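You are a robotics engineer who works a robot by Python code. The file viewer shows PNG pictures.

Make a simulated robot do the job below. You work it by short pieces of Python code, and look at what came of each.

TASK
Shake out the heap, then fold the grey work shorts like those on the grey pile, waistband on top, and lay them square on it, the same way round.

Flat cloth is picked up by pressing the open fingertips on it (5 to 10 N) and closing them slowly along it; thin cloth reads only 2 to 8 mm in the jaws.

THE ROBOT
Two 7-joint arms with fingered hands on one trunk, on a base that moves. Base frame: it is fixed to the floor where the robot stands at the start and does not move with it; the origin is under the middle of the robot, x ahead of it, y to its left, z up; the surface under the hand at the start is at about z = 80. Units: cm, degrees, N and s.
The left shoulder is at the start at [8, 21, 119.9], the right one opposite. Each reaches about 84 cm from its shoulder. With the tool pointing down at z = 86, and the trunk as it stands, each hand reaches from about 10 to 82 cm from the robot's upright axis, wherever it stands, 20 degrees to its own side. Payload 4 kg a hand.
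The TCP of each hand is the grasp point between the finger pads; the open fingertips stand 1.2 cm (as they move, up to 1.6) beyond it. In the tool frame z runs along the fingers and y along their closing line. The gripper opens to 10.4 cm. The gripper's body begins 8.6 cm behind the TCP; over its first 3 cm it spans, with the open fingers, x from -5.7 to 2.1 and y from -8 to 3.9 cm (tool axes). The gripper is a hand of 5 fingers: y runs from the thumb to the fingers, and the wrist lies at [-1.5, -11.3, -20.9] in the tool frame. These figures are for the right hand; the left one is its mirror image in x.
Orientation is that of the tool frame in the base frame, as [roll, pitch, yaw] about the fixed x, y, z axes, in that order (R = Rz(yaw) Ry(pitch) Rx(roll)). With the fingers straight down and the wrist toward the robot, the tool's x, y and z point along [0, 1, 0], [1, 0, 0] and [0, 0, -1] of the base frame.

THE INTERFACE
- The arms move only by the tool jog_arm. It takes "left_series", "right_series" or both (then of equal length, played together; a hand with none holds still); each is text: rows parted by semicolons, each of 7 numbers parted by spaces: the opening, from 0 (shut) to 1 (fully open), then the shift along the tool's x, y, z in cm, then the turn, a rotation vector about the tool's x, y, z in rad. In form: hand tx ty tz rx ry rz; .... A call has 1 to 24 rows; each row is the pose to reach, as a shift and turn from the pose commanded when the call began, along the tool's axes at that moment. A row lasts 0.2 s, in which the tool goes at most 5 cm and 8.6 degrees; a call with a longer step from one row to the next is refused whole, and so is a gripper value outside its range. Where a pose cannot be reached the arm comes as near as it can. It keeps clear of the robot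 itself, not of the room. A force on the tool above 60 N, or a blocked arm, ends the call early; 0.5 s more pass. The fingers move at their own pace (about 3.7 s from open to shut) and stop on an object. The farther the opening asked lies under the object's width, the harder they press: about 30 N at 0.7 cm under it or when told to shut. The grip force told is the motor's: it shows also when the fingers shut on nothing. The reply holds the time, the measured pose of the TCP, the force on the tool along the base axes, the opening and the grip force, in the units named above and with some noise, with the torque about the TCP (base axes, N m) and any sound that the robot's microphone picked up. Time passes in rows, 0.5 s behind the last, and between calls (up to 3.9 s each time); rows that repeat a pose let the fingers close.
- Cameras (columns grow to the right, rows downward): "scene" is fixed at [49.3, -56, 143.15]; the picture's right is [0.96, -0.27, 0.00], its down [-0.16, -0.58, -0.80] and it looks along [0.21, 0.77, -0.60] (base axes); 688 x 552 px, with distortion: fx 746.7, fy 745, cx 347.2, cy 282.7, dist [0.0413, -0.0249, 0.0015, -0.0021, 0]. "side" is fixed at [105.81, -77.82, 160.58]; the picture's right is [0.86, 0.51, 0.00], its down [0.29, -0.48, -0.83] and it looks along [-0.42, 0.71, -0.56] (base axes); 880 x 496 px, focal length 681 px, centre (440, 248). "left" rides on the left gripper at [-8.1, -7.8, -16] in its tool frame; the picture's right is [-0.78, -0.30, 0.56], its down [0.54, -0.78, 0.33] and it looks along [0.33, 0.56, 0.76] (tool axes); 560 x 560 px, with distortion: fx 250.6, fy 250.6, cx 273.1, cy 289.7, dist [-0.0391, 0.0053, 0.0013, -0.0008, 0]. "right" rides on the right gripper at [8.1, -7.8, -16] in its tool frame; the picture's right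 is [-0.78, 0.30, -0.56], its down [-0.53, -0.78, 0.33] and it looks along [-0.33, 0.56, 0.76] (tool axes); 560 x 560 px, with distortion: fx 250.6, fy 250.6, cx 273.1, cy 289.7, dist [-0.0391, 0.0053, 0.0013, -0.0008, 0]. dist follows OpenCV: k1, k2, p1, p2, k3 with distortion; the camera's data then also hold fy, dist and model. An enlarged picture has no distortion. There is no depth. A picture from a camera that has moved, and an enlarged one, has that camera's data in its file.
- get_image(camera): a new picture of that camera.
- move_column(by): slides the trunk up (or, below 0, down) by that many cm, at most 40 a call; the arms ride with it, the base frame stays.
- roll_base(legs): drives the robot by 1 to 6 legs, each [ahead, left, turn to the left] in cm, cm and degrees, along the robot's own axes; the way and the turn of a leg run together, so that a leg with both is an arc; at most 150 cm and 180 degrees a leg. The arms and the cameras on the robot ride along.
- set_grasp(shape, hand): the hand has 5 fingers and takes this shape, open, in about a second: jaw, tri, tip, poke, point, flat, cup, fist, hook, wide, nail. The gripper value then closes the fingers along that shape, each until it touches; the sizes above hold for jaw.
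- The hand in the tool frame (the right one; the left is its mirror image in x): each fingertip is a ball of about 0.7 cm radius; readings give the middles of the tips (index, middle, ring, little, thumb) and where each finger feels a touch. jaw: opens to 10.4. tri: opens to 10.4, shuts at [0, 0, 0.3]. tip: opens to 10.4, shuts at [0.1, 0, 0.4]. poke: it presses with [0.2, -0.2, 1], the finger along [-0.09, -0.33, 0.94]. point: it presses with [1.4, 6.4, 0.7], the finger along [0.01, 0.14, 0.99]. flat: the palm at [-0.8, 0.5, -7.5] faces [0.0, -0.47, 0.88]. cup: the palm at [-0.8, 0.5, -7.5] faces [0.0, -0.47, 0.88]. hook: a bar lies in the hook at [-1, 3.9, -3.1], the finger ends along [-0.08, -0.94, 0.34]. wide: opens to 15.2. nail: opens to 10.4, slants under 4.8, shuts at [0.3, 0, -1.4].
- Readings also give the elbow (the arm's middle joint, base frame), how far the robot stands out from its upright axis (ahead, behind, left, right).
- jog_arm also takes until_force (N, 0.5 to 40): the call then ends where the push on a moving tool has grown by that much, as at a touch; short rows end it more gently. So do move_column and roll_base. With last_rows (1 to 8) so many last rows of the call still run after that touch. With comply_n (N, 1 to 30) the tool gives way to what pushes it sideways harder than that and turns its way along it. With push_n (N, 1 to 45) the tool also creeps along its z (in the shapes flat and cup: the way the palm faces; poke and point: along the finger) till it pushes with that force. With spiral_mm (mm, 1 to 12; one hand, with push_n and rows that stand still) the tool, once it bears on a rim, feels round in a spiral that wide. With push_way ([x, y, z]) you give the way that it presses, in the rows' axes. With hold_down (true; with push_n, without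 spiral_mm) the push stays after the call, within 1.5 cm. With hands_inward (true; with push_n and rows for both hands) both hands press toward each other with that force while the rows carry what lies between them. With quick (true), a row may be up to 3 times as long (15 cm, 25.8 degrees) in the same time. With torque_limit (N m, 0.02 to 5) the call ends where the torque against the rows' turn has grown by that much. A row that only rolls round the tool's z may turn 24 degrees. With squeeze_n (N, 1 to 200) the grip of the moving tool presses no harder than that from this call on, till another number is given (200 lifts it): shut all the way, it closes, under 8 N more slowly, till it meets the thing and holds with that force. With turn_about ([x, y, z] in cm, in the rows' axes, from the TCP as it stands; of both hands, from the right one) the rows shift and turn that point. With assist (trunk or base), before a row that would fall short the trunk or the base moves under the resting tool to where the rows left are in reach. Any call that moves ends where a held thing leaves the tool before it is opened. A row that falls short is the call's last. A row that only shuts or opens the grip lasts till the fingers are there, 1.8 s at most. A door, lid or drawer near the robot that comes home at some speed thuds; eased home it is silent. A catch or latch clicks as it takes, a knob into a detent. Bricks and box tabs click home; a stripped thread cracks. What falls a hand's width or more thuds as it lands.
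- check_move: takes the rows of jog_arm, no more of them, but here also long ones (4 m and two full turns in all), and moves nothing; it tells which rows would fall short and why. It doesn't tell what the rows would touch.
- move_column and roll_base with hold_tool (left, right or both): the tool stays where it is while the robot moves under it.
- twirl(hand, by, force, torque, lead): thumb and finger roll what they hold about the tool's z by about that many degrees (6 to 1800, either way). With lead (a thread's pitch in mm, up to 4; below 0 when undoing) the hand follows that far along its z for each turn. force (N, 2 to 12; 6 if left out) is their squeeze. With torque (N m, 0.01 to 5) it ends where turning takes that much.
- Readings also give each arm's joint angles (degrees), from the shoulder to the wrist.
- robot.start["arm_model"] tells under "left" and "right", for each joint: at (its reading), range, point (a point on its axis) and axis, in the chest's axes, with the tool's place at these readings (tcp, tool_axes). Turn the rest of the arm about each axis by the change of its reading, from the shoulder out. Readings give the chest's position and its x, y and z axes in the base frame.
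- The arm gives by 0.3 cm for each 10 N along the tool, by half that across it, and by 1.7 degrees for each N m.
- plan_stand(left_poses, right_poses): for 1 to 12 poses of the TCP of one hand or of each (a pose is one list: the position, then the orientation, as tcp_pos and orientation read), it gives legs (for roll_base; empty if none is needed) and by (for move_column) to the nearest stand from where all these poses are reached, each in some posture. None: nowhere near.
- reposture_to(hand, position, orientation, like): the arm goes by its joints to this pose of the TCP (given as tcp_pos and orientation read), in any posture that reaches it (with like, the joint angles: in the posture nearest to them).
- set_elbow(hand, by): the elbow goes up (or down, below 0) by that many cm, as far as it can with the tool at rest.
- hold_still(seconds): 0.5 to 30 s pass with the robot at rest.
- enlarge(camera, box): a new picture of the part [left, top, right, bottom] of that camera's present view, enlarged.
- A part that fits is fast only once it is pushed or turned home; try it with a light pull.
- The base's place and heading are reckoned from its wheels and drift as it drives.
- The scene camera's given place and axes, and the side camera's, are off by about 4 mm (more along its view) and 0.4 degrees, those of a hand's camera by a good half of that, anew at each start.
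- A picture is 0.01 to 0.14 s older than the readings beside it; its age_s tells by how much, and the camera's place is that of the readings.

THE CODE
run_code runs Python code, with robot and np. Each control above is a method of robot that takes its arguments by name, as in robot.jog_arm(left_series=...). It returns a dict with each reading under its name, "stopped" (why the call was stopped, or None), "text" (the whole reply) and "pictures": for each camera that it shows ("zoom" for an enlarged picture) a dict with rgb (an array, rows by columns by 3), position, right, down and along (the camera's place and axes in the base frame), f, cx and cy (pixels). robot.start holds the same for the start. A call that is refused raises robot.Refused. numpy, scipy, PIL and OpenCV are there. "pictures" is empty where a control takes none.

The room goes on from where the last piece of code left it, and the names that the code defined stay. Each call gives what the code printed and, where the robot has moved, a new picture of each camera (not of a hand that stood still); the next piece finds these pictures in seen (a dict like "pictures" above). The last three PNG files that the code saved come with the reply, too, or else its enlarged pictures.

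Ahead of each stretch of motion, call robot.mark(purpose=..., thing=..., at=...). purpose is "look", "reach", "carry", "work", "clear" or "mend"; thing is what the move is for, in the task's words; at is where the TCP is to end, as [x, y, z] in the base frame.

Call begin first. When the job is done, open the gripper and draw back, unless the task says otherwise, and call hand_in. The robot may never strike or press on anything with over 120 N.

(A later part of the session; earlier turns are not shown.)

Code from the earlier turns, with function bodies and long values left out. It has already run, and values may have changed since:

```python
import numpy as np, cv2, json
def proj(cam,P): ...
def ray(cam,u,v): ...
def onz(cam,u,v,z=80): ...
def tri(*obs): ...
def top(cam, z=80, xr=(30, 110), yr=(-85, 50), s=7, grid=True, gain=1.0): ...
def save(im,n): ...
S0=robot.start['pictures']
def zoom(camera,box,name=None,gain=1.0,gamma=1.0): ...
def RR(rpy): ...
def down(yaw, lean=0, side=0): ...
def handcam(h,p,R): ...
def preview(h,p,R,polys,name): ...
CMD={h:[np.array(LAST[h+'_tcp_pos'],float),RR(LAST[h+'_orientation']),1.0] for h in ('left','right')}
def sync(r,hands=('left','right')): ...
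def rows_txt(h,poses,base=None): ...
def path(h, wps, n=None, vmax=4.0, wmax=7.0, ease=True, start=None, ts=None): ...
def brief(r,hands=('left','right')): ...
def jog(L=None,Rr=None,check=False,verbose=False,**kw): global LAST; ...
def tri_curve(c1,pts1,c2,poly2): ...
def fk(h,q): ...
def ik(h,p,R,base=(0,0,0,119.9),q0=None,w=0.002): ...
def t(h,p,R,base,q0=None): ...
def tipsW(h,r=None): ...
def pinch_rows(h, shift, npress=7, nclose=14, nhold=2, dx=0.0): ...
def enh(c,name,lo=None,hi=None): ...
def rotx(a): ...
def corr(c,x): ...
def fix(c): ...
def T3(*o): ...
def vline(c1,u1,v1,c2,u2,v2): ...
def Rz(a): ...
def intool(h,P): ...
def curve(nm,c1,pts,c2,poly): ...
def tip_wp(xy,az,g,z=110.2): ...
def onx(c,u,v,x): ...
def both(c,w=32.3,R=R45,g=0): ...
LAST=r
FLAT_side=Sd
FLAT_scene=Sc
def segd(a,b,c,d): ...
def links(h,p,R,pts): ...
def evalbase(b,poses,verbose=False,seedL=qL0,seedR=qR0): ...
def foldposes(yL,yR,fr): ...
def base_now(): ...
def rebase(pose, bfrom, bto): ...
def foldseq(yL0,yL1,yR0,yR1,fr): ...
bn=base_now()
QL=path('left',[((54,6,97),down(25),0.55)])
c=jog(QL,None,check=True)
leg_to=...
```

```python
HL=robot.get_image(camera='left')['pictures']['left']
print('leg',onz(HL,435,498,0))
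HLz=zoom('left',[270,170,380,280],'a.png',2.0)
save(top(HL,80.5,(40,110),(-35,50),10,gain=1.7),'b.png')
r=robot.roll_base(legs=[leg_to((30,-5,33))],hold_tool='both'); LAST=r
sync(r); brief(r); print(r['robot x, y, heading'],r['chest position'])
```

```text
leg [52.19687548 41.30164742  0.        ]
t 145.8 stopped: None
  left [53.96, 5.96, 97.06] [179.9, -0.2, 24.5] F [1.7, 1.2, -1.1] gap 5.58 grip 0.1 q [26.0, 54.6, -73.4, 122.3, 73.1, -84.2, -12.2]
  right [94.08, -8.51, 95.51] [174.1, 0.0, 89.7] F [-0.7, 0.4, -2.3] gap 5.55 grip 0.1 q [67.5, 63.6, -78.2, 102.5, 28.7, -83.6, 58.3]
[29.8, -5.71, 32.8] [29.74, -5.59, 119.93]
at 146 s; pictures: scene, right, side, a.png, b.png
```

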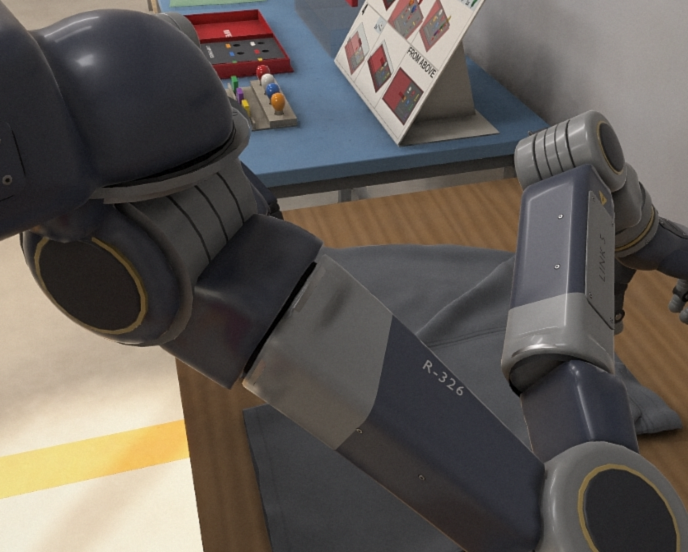

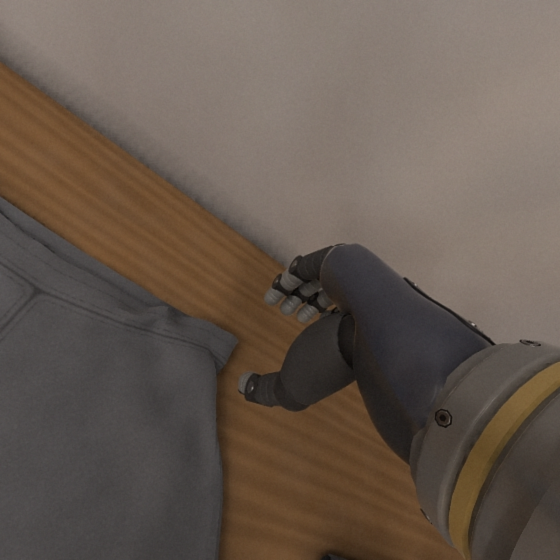

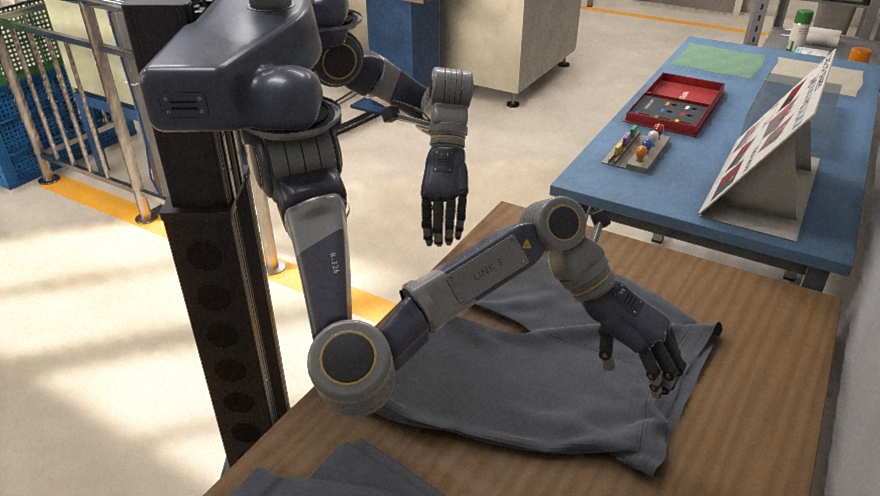

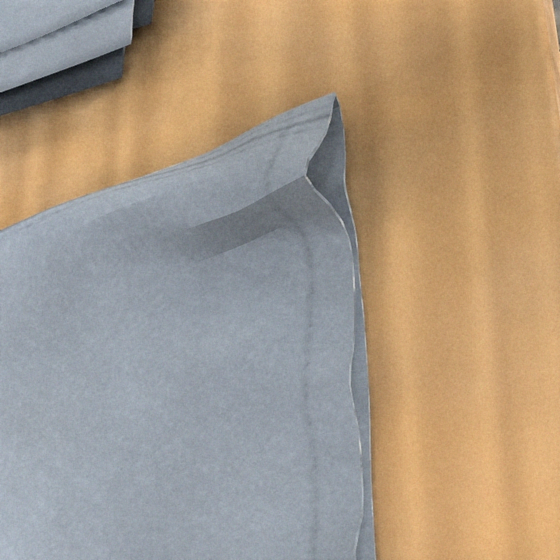

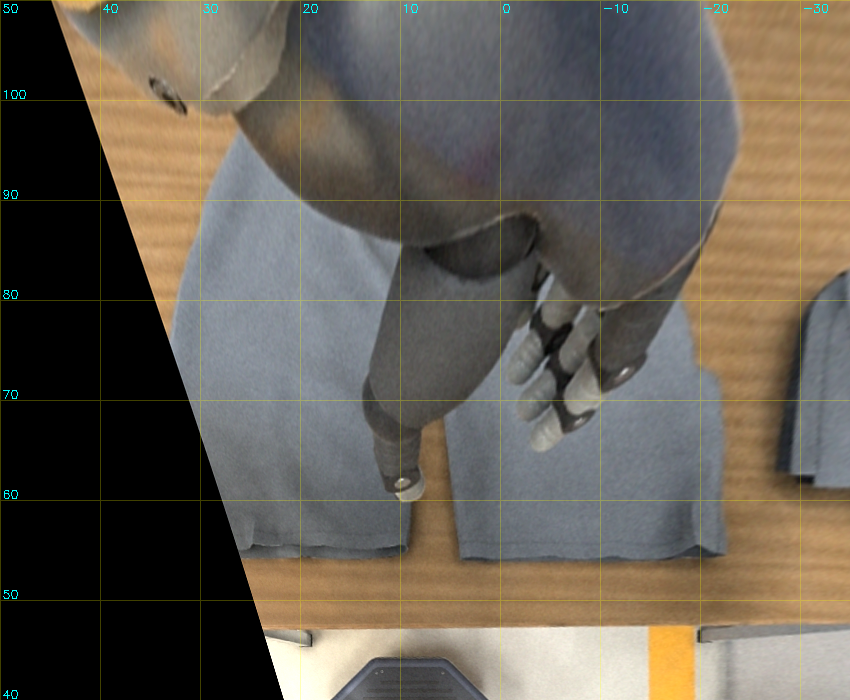

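```python
print('hem corner',T3((HLz,335,95),(FLAT_side,345,392)),'roll top',T3((HLz,305,177),(FLAT_side,363,373)))
Zr=zoom('right',[150,270,290,410])
Sd=robot.get_image(camera='side')['pictures']['side']
print('waist corner',T3((seen['right'],238,341),(Sd,654,476)),'band/seam',T3((seen['right'],219,373),(Sd,613,454)))
QL=path('left',[((57.5,-21.3,88),down(12),0.48)],n=11)
QR=path('right',[((95.8,-10.8,88),down(162),0.48)],n=11)
c=jog(QL,QR,check=True)
if 'every row is in reach' in c['text']:
    r=jog(QL,QR)
    ZL2=zoom('left',[220,230,420,430],'a.png',1.9)
    ZR2=zoom('right',[130,230,330,430],'b.png',2.2)
    Z7=zoom('side',[590,380,740,496]);enh(Z7,'c.png')
```

```text
hem corner (array([ 53.84, -20.96,  82.02]), [0.05, 0.05]) roll top (array([ 54.52, -17.07,  83.17]), [0.02, 0.02])
waist corner (array([ 99.64, -11.74,  81.67]), [0.06, 0.06]) band/seam (array([ 94.09, -10.94,  81.94]), [0.48, 0.48])
every row is in reach
left fingertips at the last pose, as now bent (base frame): [[57.7, -24.8, 87.6], [59.3, -24.5, 87.6], [60.9, -24.2, 88.0], [62.5, -24.1, 89.3], [56.7, -17.6, 87.7]]
right fingertips at the last pose, as now bent (base frame): [[96.3, -7.2, 87.6], [98.0, -7.7, 87.6], [99.6, -8.2, 88.0], [101.0, -8.4, 89.2], [94.7, -14.2, 87.7]]
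t 149.1 stopped: None
  left [57.56, -21.18, 87.93] [-180.0, -0.1, 12.1] F [0.5, 0.0, -1.2] gap 5.07 grip 0.0 q [-30.7, 57.1, -74.8, 83.2, 57.5, -61.9, -4.4]
  right [95.83, -10.84, 87.97] [179.8, 0.0, 162.0] F [2.3, 0.5, -0.7] gap 5.04 grip 0.0 q [70.7, 65.5, -77.2, 68.7, 90.2, -66.3, -50.2]
at 149 s; pictures: scene, right, left, side, a.png, b.png, c.png
```

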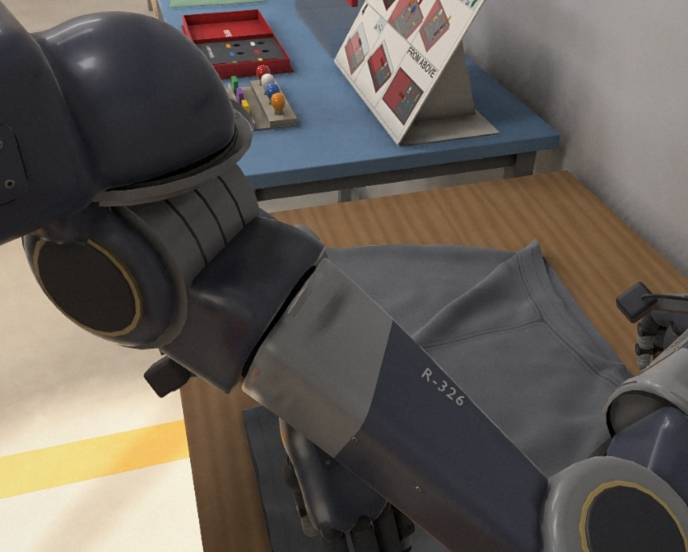

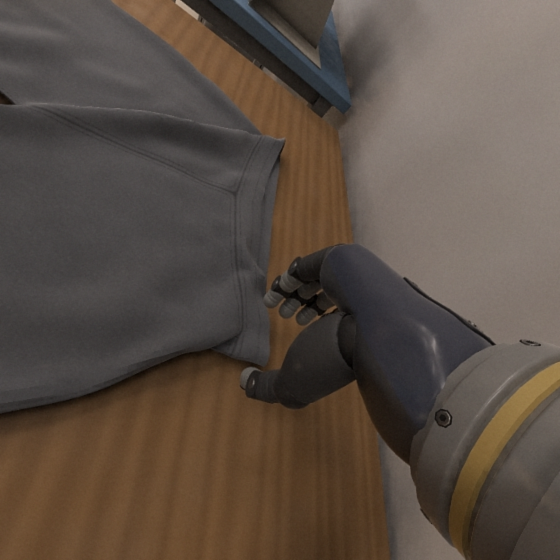

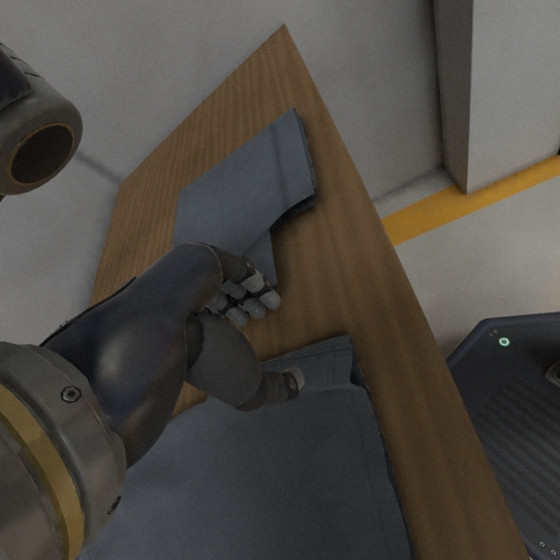

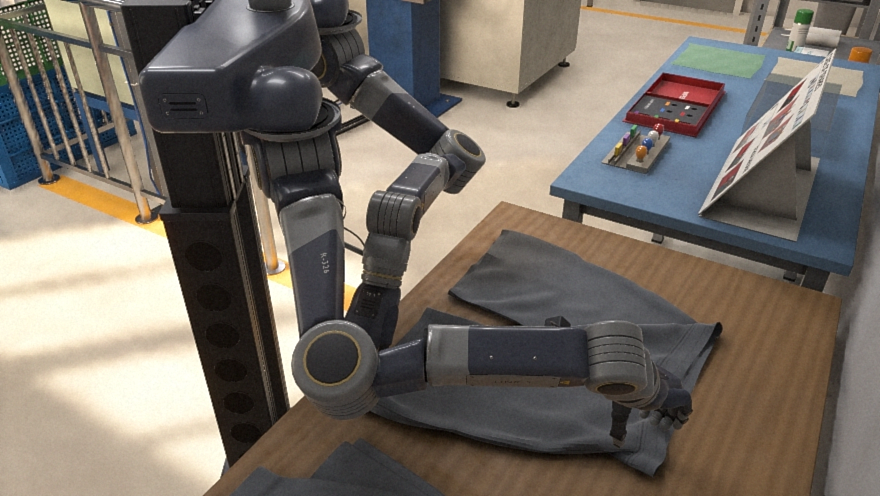

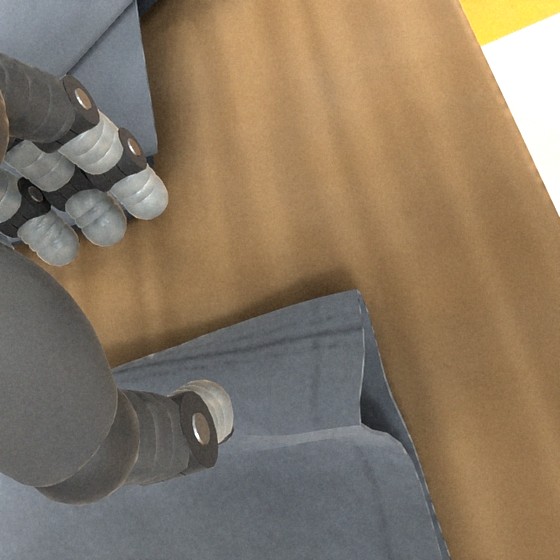

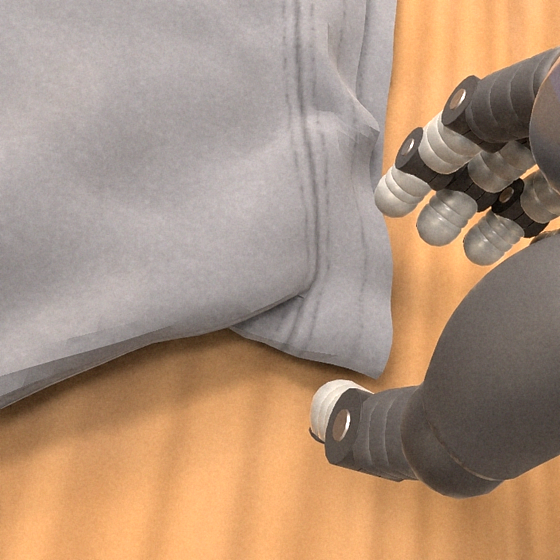

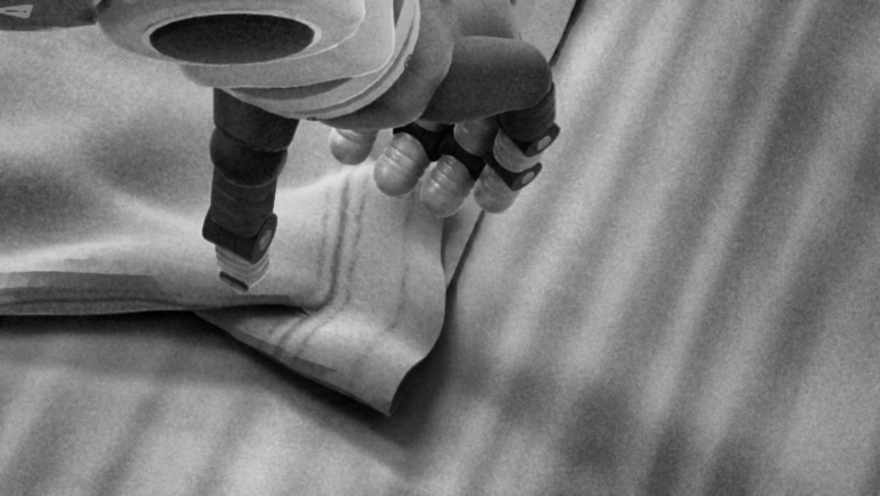

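```python
print('hem corner',onz(ZL2,359,291,82).round(1),'roll',onz(ZL2,360,425,83.1).round(1),'edge',onz(ZL2,200,342,81.5).round(1))
print('waist corner',onz(ZR2,380,376,81.6).round(1),T3((ZR2,380,376),(Z7,391,414)),'band low',T3((ZR2,284,350),(Z7,283,362)),'pleat',T3((ZR2,308,290),(Z7,318,308)))
print(proj(fix(Z7),tipsW('right')).round(0))
Rr_=robot.get_image(camera='right')['pictures']['right'];Sd=robot.get_image(camera='side')['pictures']['side'];Sc=robot.get_image(camera='scene')['pictures']['scene']
print('left waist corner',T3((Rr_,284,140),(Sd,721,324),(Sc,536,241)))
print('left hem corner',T3((FLAT_scene,209,264),(Sd,503,230)), 'crotch',onz(fix(Sd),528,333,80.6))
print('centre seam top',T3((Rr_,236,194),(Sc,542,319)))
save(top(fix(Sd),81,(40,110),(-35,50),10,gain=1.7),'a.png')
```

```text
hem corner [ 53.6 -21.3  82. ] roll [ 54.4 -17.3  83.1] edge [ 59.9 -21.3  81.5]
waist corner [ 99.6 -12.   81.6] (array([ 99.65, -11.93,  81.67]), [0.05, 0.05]) band low (array([ 95.95, -11.4 ,  81.25]), [0.11, 0.11]) pleat (array([96.34, -9.29, 81.92]), [0.13, 0.13])
[[354. 157.]
 [399. 187.]
 [447. 203.]
 [500. 204.]
 [249. 275.]]
left waist corner (array([100.71,  24.87,  82.17]), [0.25, 0.2, 0.06])
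left hem corner (array([53.64, 34.35, 81.07]), [0.3, 0.3]) crotch [71.9381531   7.65243194 80.6       ]
centre seam top (array([94.66, 10.47, 79.87]), [0.18, 0.18])
at 149 s; pictures: a.png
```

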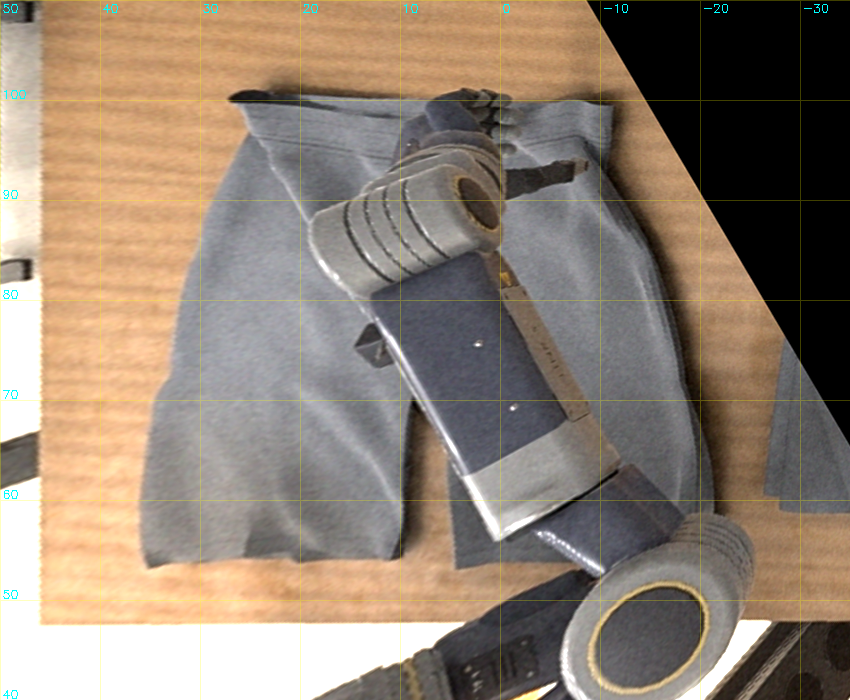

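```python
robot.mark(purpose='reach',thing='right side seam of the grey work shorts (hem and waist)',at=[57,-19.3,81.2])
QL=path('left',[((57.0,-21.2,82.0),down(10),0.43)],n=4)
QR=path('right',[((96.0,-11.5,82.0),down(164),0.45)],n=4)
r=jog(QL,QR)
r=jog(pinch_rows('left',-1.6,npress=5,nclose=11),pinch_rows('right',1.6,npress=5,nclose=11),push_n=6)
print(r['left_fingertips'],r['right_fingertips'])
ZL2=zoom('left',[220,230,420,430],'a.png',1.9)
ZR2=zoom('right',[160,230,360,430],'b.png',2.2)
Z7=zoom('side',[590,400,720,496]);enh(Z7,'c.png')
```

```text
t 150.9 stopped: None
  left [57.02, -21.11, 81.94] [-179.9, 0.2, 9.9] F [1.1, 0.2, 1.2] gap 4.53 grip 0.1 q [-30.4, 51.0, -77.6, 77.9, 56.2, -55.4, -11.3]
  right [96.05, -11.51, 82.0] [179.8, 0.1, 164.1] F [3.4, 0.1, -0.1] gap 4.68 grip 0.1 q [69.2, 60.3, -78.7, 61.1, 90.5, -63.1, -60.4]
t 155.0 stopped: None
  left [56.9, -19.61, 81.18] [179.6, 0.1, 10.1] F [4.3, 0.0, 6.4] gap 0.57 grip 30.0 q [-26.8, 48.8, -78.7, 79.7, 55.6, -54.9, -13.2]
  right [96.59, -9.83, 81.31] [179.4, 0.3, 164.0] F [3.7, 0.2, 6.5] gap 0.63 grip 30.1 q [66.0, 59.6, -77.8, 58.7, 89.9, -61.6, -60.4]
[[-0.64, 1.12, 0.29], [1.13, 0.93, 0.27], [2.66, 0.54, 0.02], [4.33, 0.72, -1.22], [-0.04, 0.24, -0.16]] [[0.94, 1.05, 0.41], [-1.03, 1.02, 0.33], [-2.75, 0.58, 0.14], [-4.27, 0.77, -1.24], [0.11, 0.23, -0.23]]
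at 155 s; pictures: scene, right, left, side, a.png, b.png, c.png
```

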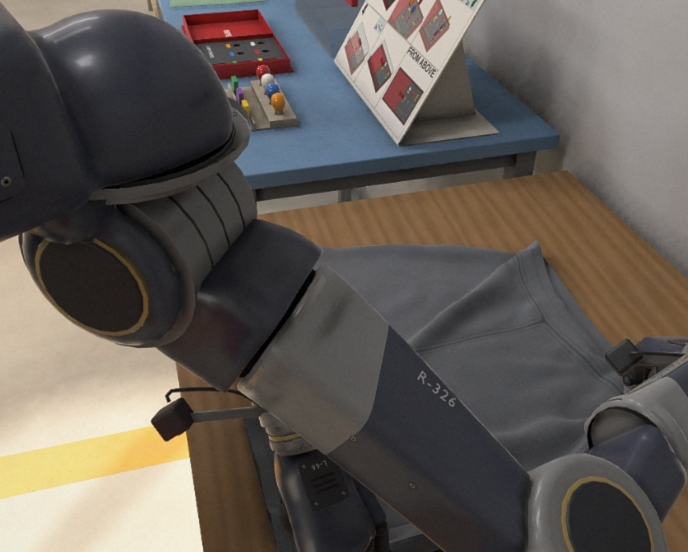

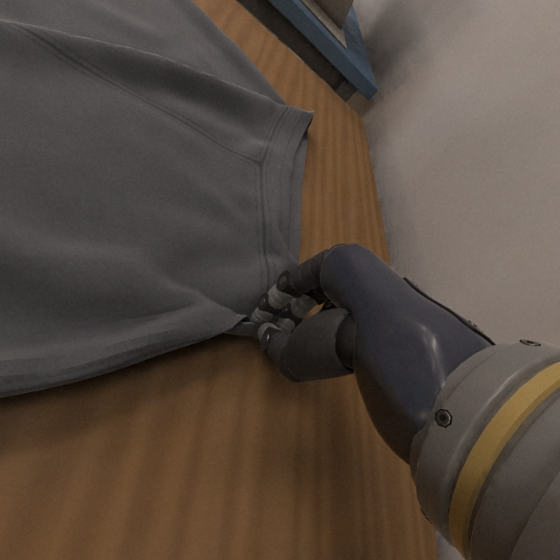

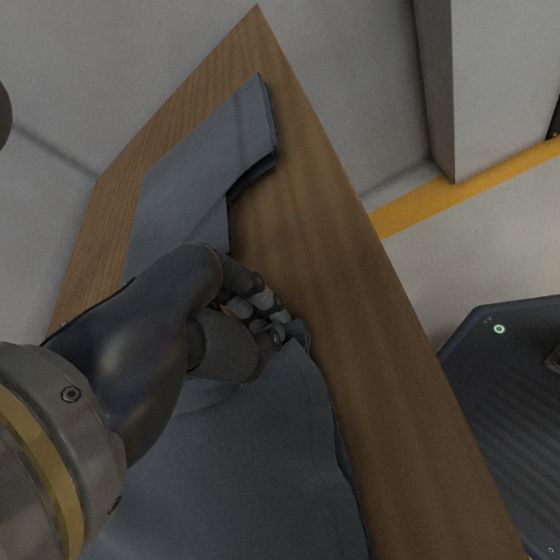

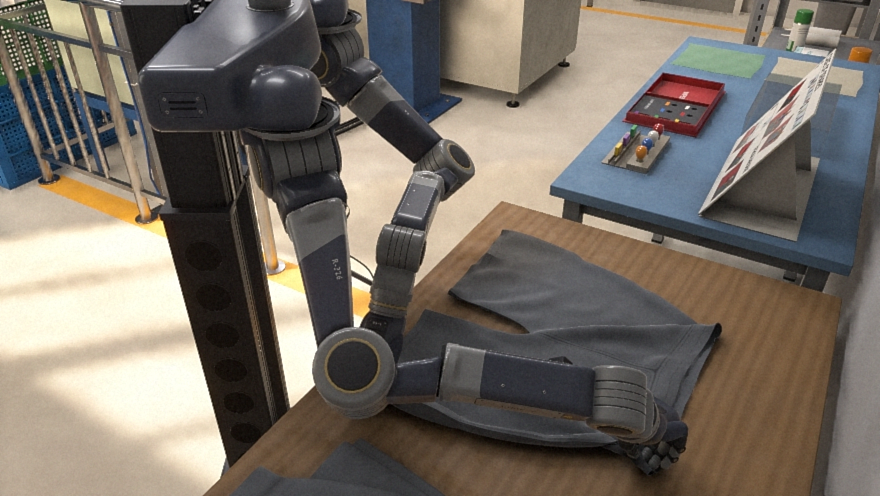

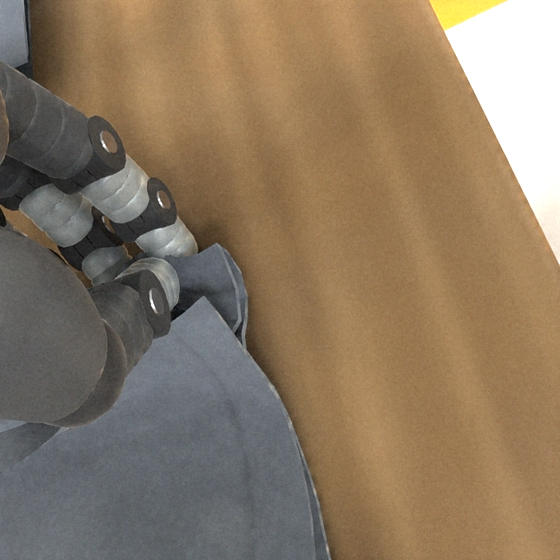

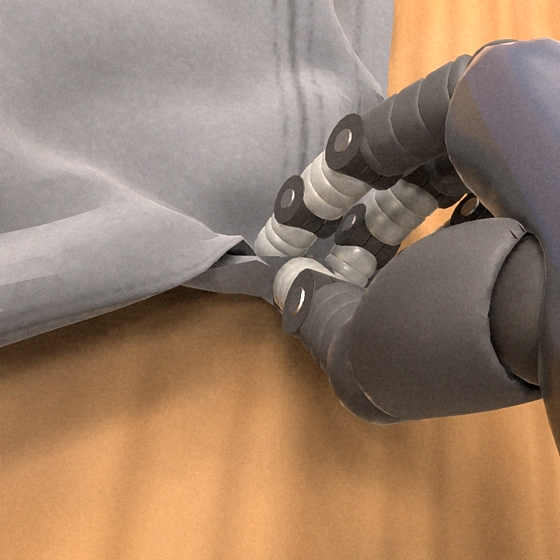

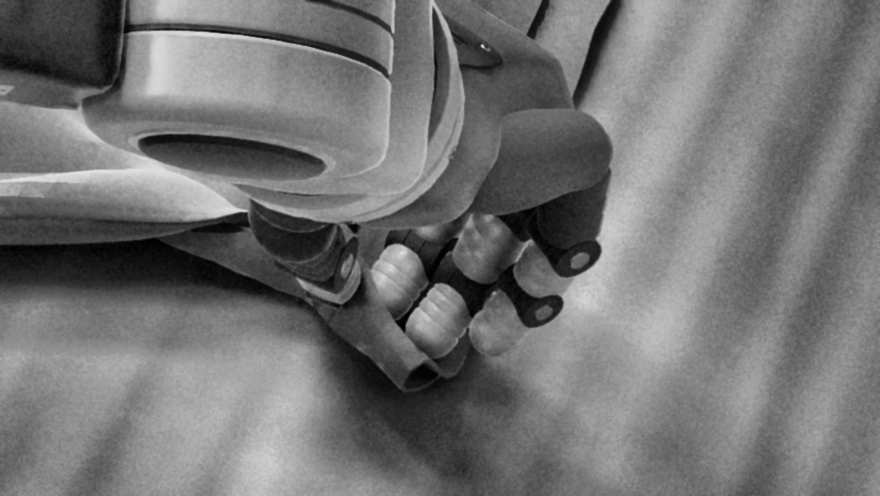

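```python
pL0=CMD['left'][0].copy();pR0=CMD['right'][0].copy()
pL1=np.array([57.0,34.0,82.0]);pR1=np.array([97.2,22.2,82.3])
def arc(p0,p1,h,f):
    a=np.pi*f;p=p0+(p1-p0)*(1-np.cos(a))/2;p[2]+=h*np.sin(a);return p
N=23;u=np.arange(1,N+1)/N;a_=0.09;v=1/(1-a_)
u=np.where(u<a_,v*u*u/(2*a_),np.where(u>1-a_,1-v*(1-u)**2/(2*a_),v*(u-a_/2)))*0.92
QL=[(arc(pL0,pL1,25,f),down(10+5*f),0) for f in u];QR=[(arc(pR0,pR1,14.3,f),down(164+2*f),0) for f in u]
print(max(np.linalg.norm(np.diff([q[0] for q in QL],axis=0),axis=1)),QL[-1][0],QR[-1][0])
c=jog(QL,QR,check=True)
c2=jog([QL[5],QL[11],QL[17],QL[-1],(pL1,down(15),0),(pL1+[0,3,1],down(15),0.4)],[QR[5],QR[11],QR[17],QR[-1],(pR1,down(166),0),(pR1+[0,3,1],down(166),0.4)],check=True)
```

```text
3.701826310289711 [56.99842916 33.15787163 88.20436628] [97.19041786 21.69685933 85.84071405]
every row is in reach
left fingertips at the last pose, as now bent (base frame): [[56.4, 31.9, 87.7], [58.2, 32.5, 87.8], [59.6, 33.4, 88.1], [61.2, 33.6, 89.3], [56.8, 32.9, 88.3]]
right fingertips at the last pose, as now bent (base frame): [[96.4, 23.0, 84.7], [98.4, 22.4, 84.8], [99.8, 21.6, 85.0], [101.5, 21.4, 86.3], [96.9, 21.9, 85.3]]
right hand would fall short: row 6 (row 6: joint 4 at its end (1 is at the shoulder); short by 1.6 cm and 0.0 degrees; the last pose is in reach with the trunk moved by -5.0 cm; with assist the robot looks for a place from which the rows are in reach)
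left fingertips at the last pose, as now bent (base frame): [[56.4, 35.8, 82.5], [58.2, 36.4, 82.6], [59.6, 37.2, 83.0], [61.2, 37.5, 84.2], [56.8, 36.8, 83.1]]
right fingertips at the last pose, as now bent (base frame): [[96.4, 26.4, 82.1], [98.4, 25.8, 82.2], [99.8, 25.1, 82.4], [101.4, 24.9, 83.7], [96.9, 25.4, 82.7]]
at 155 s; pictures: scene, side
```

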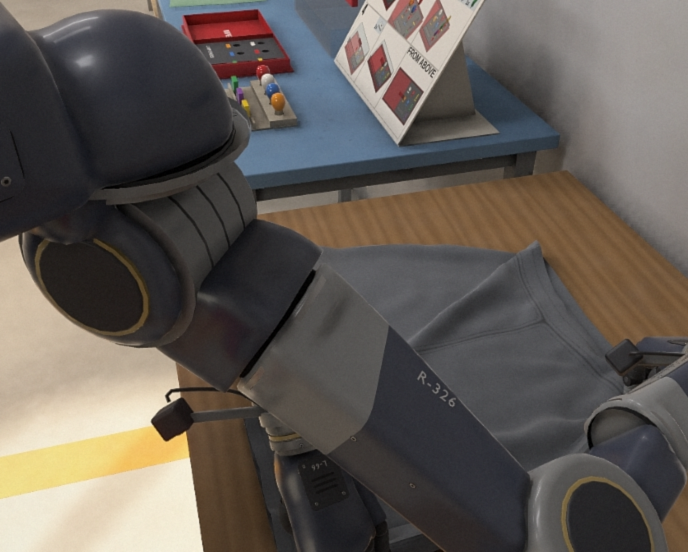

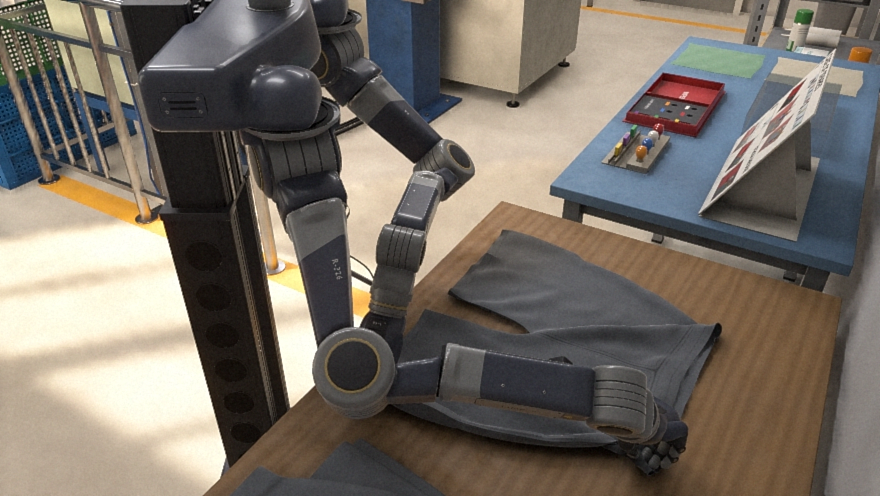

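```python
QL=[(arc(pL0,pL1,25,f),down(10+5*f,25*f),0) for f in u];QR=[(arc(pR0,pR1,14.3,f),down(164-8*f),0) for f in u]
c=jog(QL,QR,check=True)
if 'every row is in reach' in c['text']:
    robot.mark(purpose='work',thing='grey work shorts (fold lengthwise)',at=[97.2,22.2,82.3])
    r=jog(QL,QR)
    Sd=robot.get_image(camera='side')['pictures']['side']
    save(top(fix(Sd),81.5,(40,110),(-15,50),11,gain=1.7),'a.png')
    Z7=zoom('side',[420,200,760,400],'c.png',2.0)
```

```text
every row is in reach
left fingertips at the last pose, as now bent (base frame): [[56.4, 31.8, 88.2], [58.2, 32.4, 88.2], [59.6, 33.4, 88.3], [61.1, 34.1, 89.5], [56.8, 33.0, 88.4]]
right fingertips at the last pose, as now bent (base frame): [[96.6, 23.1, 84.7], [98.5, 22.1, 84.8], [99.8, 21.1, 85.0], [101.4, 20.7, 86.3], [97.0, 21.9, 85.3]]
t 161.0 stopped: None
  left [56.93, 33.19, 88.15] [157.4, -0.1, 14.3] F [3.0, 0.5, -0.5] gap 0.12 grip 29.6 q [49.0, 49.6, -61.6, 66.2, 101.7, -103.4, -93.6]
  right [97.09, 21.68, 85.07] [-179.4, -0.2, 156.6] F [1.6, 1.4, -3.4] gap 0.21 grip 30.3 q [15.5, 71.6, -75.8, 31.3, 83.7, -47.5, -25.8]
at 161 s; pictures: scene, right, left, side, a.png, c.png
```

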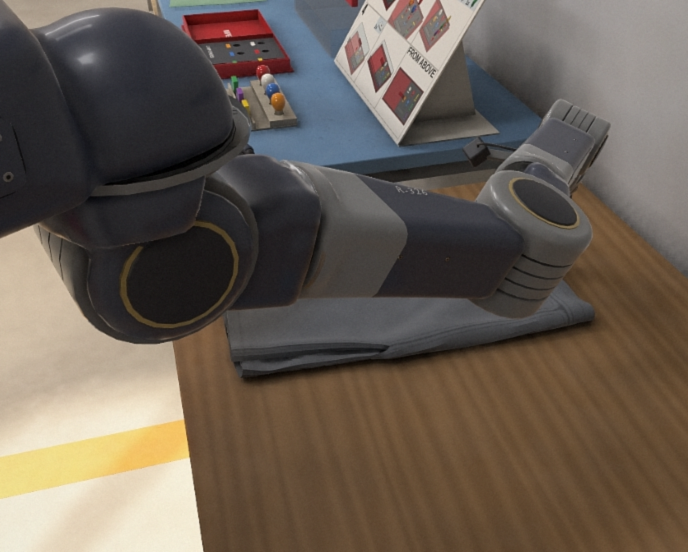

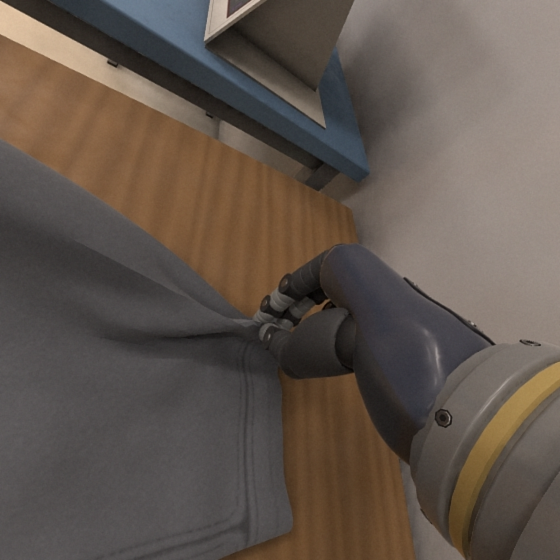

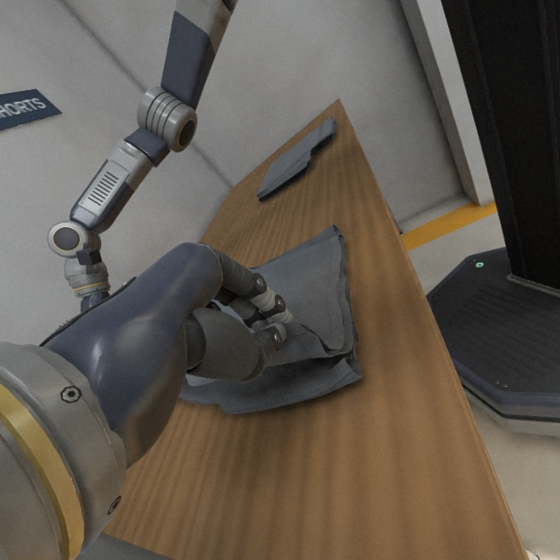

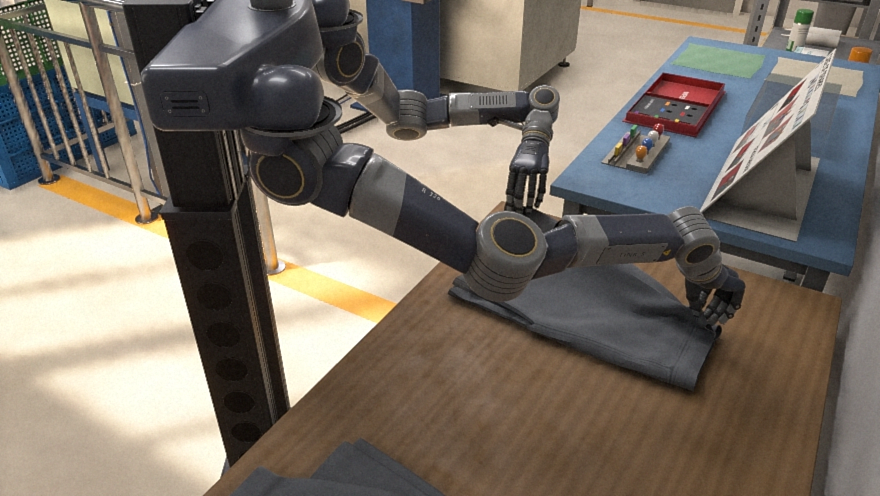

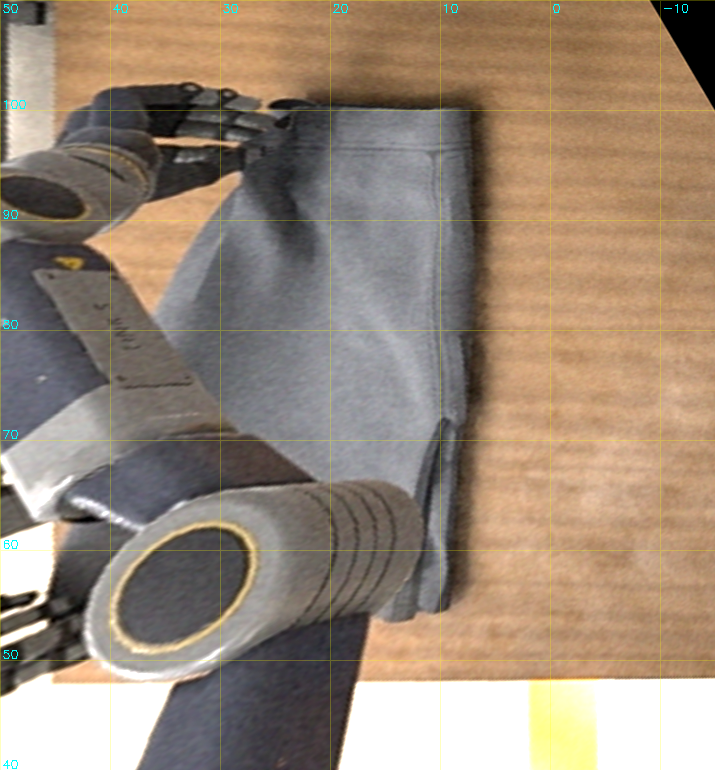

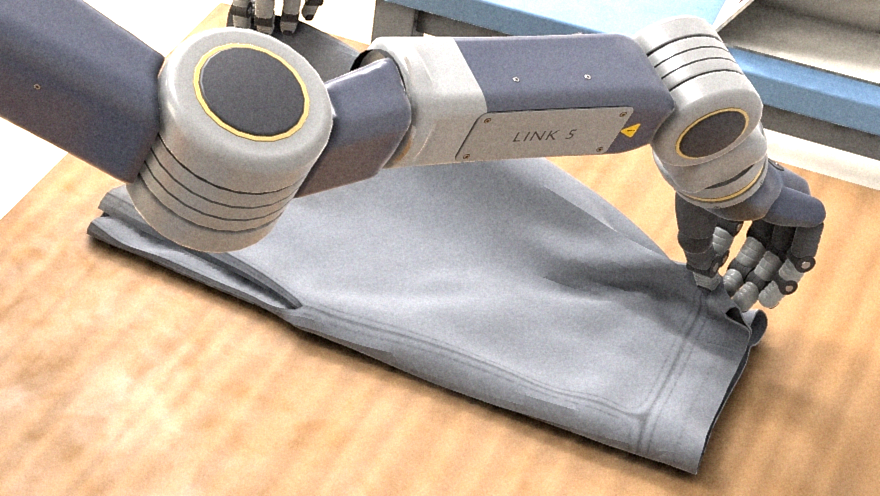

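```python
print(CMD['right'][0],LAST['right_tcp_pos'])
QL=path('left',[((57.0,33.9,83.2),down(15,25),0)],n=4)
QR=path('right',[((97.3,22.4,83.4),down(156),0)],n=4)
r=jog(QL,QR)
ZL2=zoom('left',[210,250,390,430],'a.png',1.9)
ZR2=zoom('right',[180,260,340,420],'b.png',2.2)
Z7=zoom('side',[650,290,760,400],'c.png',2.2)
```

```text
[97.19041786 21.69685933 85.84071405] [97.09, 21.68, 85.07]
t 162.4 stopped: None
  left [56.87, 33.99, 83.11] [155.4, -0.3, 15.1] F [1.1, 0.6, 1.0] gap 0.12 grip 30.1 q [47.1, 46.9, -61.5, 56.4, 99.5, -102.3, -103.3]
  right [97.16, 22.31, 82.7] [-179.3, -0.2, 156.1] F [1.3, 0.1, -0.1] gap 0.18 grip 30.4 q [11.8, 70.0, -73.9, 25.1, 84.7, -45.3, -29.5]
at 164 s; pictures: scene, right, left, side, a.png, b.png, c.png
```

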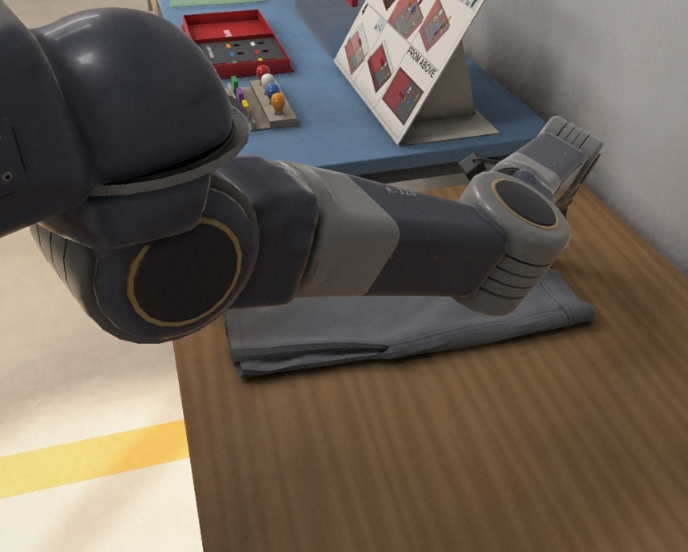

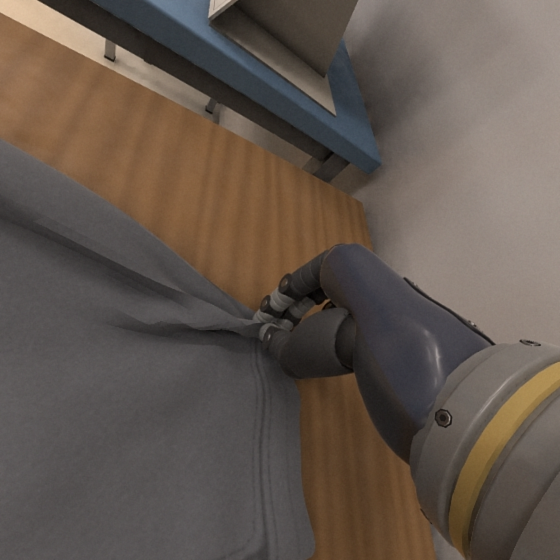

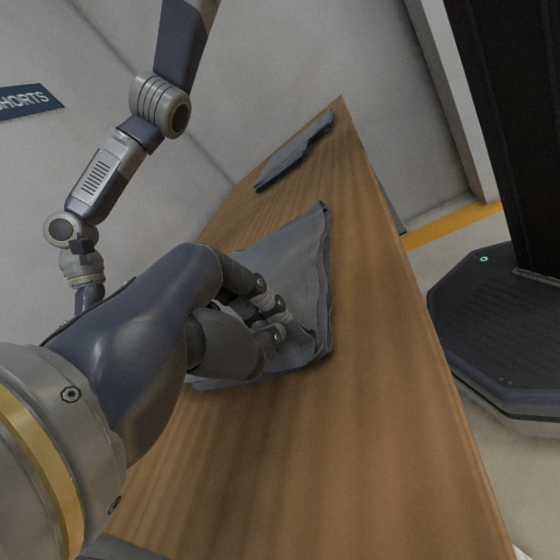

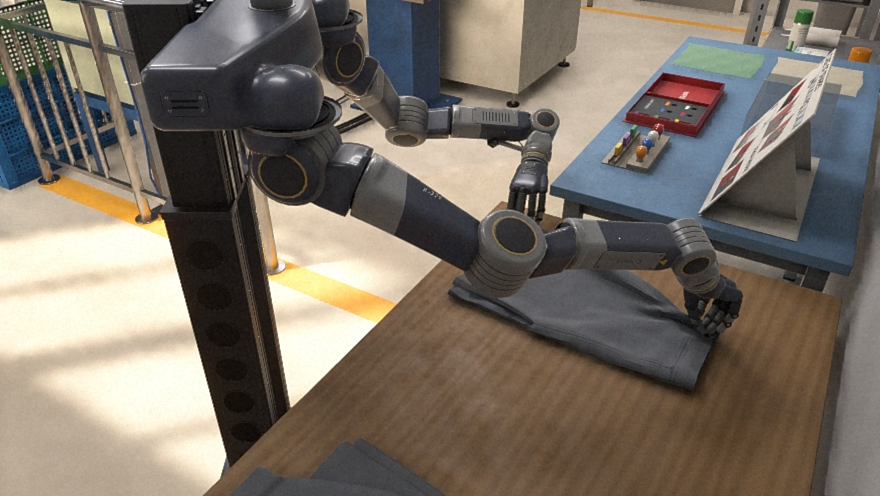

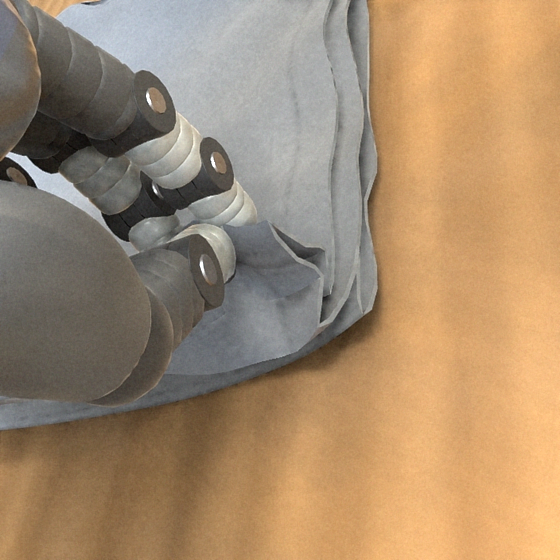

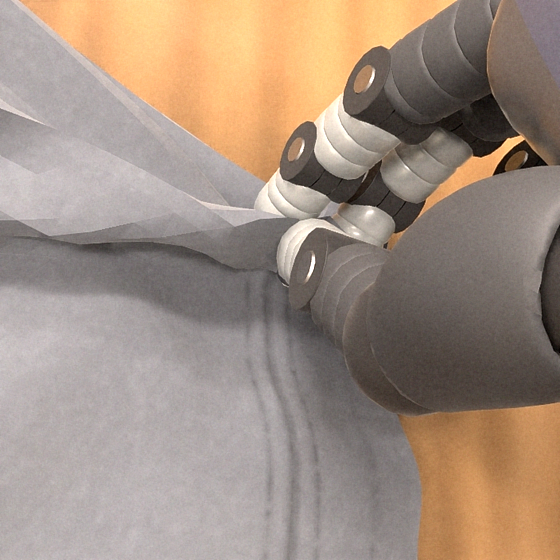

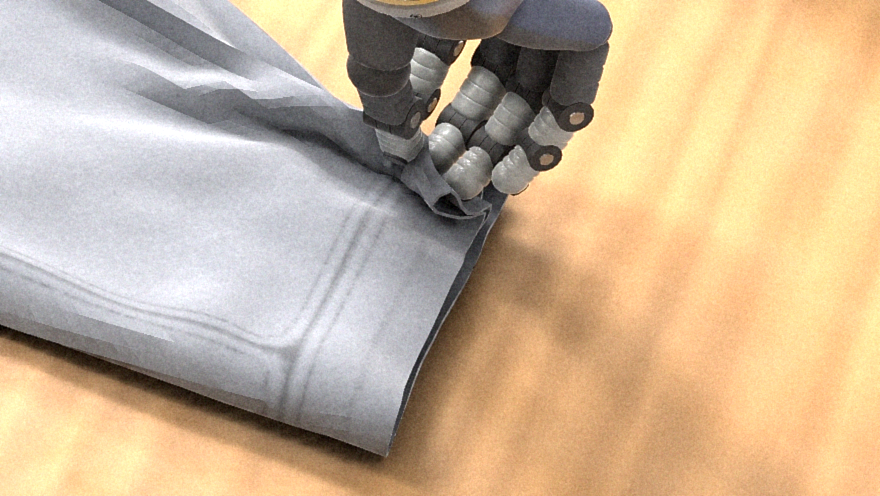

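```python
pl,Rl,_=CMD['left'];pr,Rr0,_=CMD['right']
dl=np.array([-0.1,1,0]);dr=np.array([0.15,1,0])
seq=[(0.12,0.6,0),(0.25,1.4,0.1),(0.38,2.4,0.4),(0.45,3.4,1.2),(0.45,4.0,3.5),(0.45,4.0,7),(0.45,3.5,10),(0.45,3.0,11.5)]
QL=[(pl+dl*s+[0,0,z],Rl,g) for g,s,z in seq];QR=[(pr+dr*s+[0,0,z],Rz(-1.2*i)*Rr0,g) for i,(g,s,z) in enumerate(seq)]
c=jog(QL,QR,check=True)
if 'every row is in reach' in c['text']:
    robot.mark(purpose='clear',thing='grey work shorts (folded lengthwise)',at=list(map(float,QR[-1][0])))
    r=jog(QL,QR)
    ZL2=zoom('left',[230,250,450,470],'a.png',1.9)
    ZR2=zoom('right',[130,300,330,500],'b.png',2.2)
    Z7=zoom('side',[620,280,760,400],'c.png',2.2)
```

```text
every row is in reach
left fingertips at the last pose, as now bent (base frame): [[56.0, 35.5, 94.6], [57.8, 36.3, 94.6], [59.4, 37.2, 94.7], [60.7, 38.0, 95.9], [56.5, 36.7, 94.8]]
right fingertips at the last pose, as now bent (base frame): [[97.6, 26.8, 93.6], [99.1, 25.7, 93.7], [100.2, 24.3, 94.0], [101.6, 23.6, 95.3], [97.9, 25.7, 94.2]]
t 166.3 stopped: None
  left [56.61, 36.91, 94.7] [155.5, -0.2, 15.0] F [0.6, 1.1, -0.7] gap 4.65 grip 0.0 q [49.7, 59.3, -60.9, 62.6, 111.8, -107.3, -90.8]
  right [97.77, 25.41, 94.15] [-179.4, 0.0, 147.5] F [-0.8, 3.2, -2.0] gap 4.59 grip 0.0 q [10.6, 82.2, -78.9, 30.6, 80.6, -52.5, -7.0]
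at 166 s; pictures: scene, right, left, side, a.png, b.png, c.png
```

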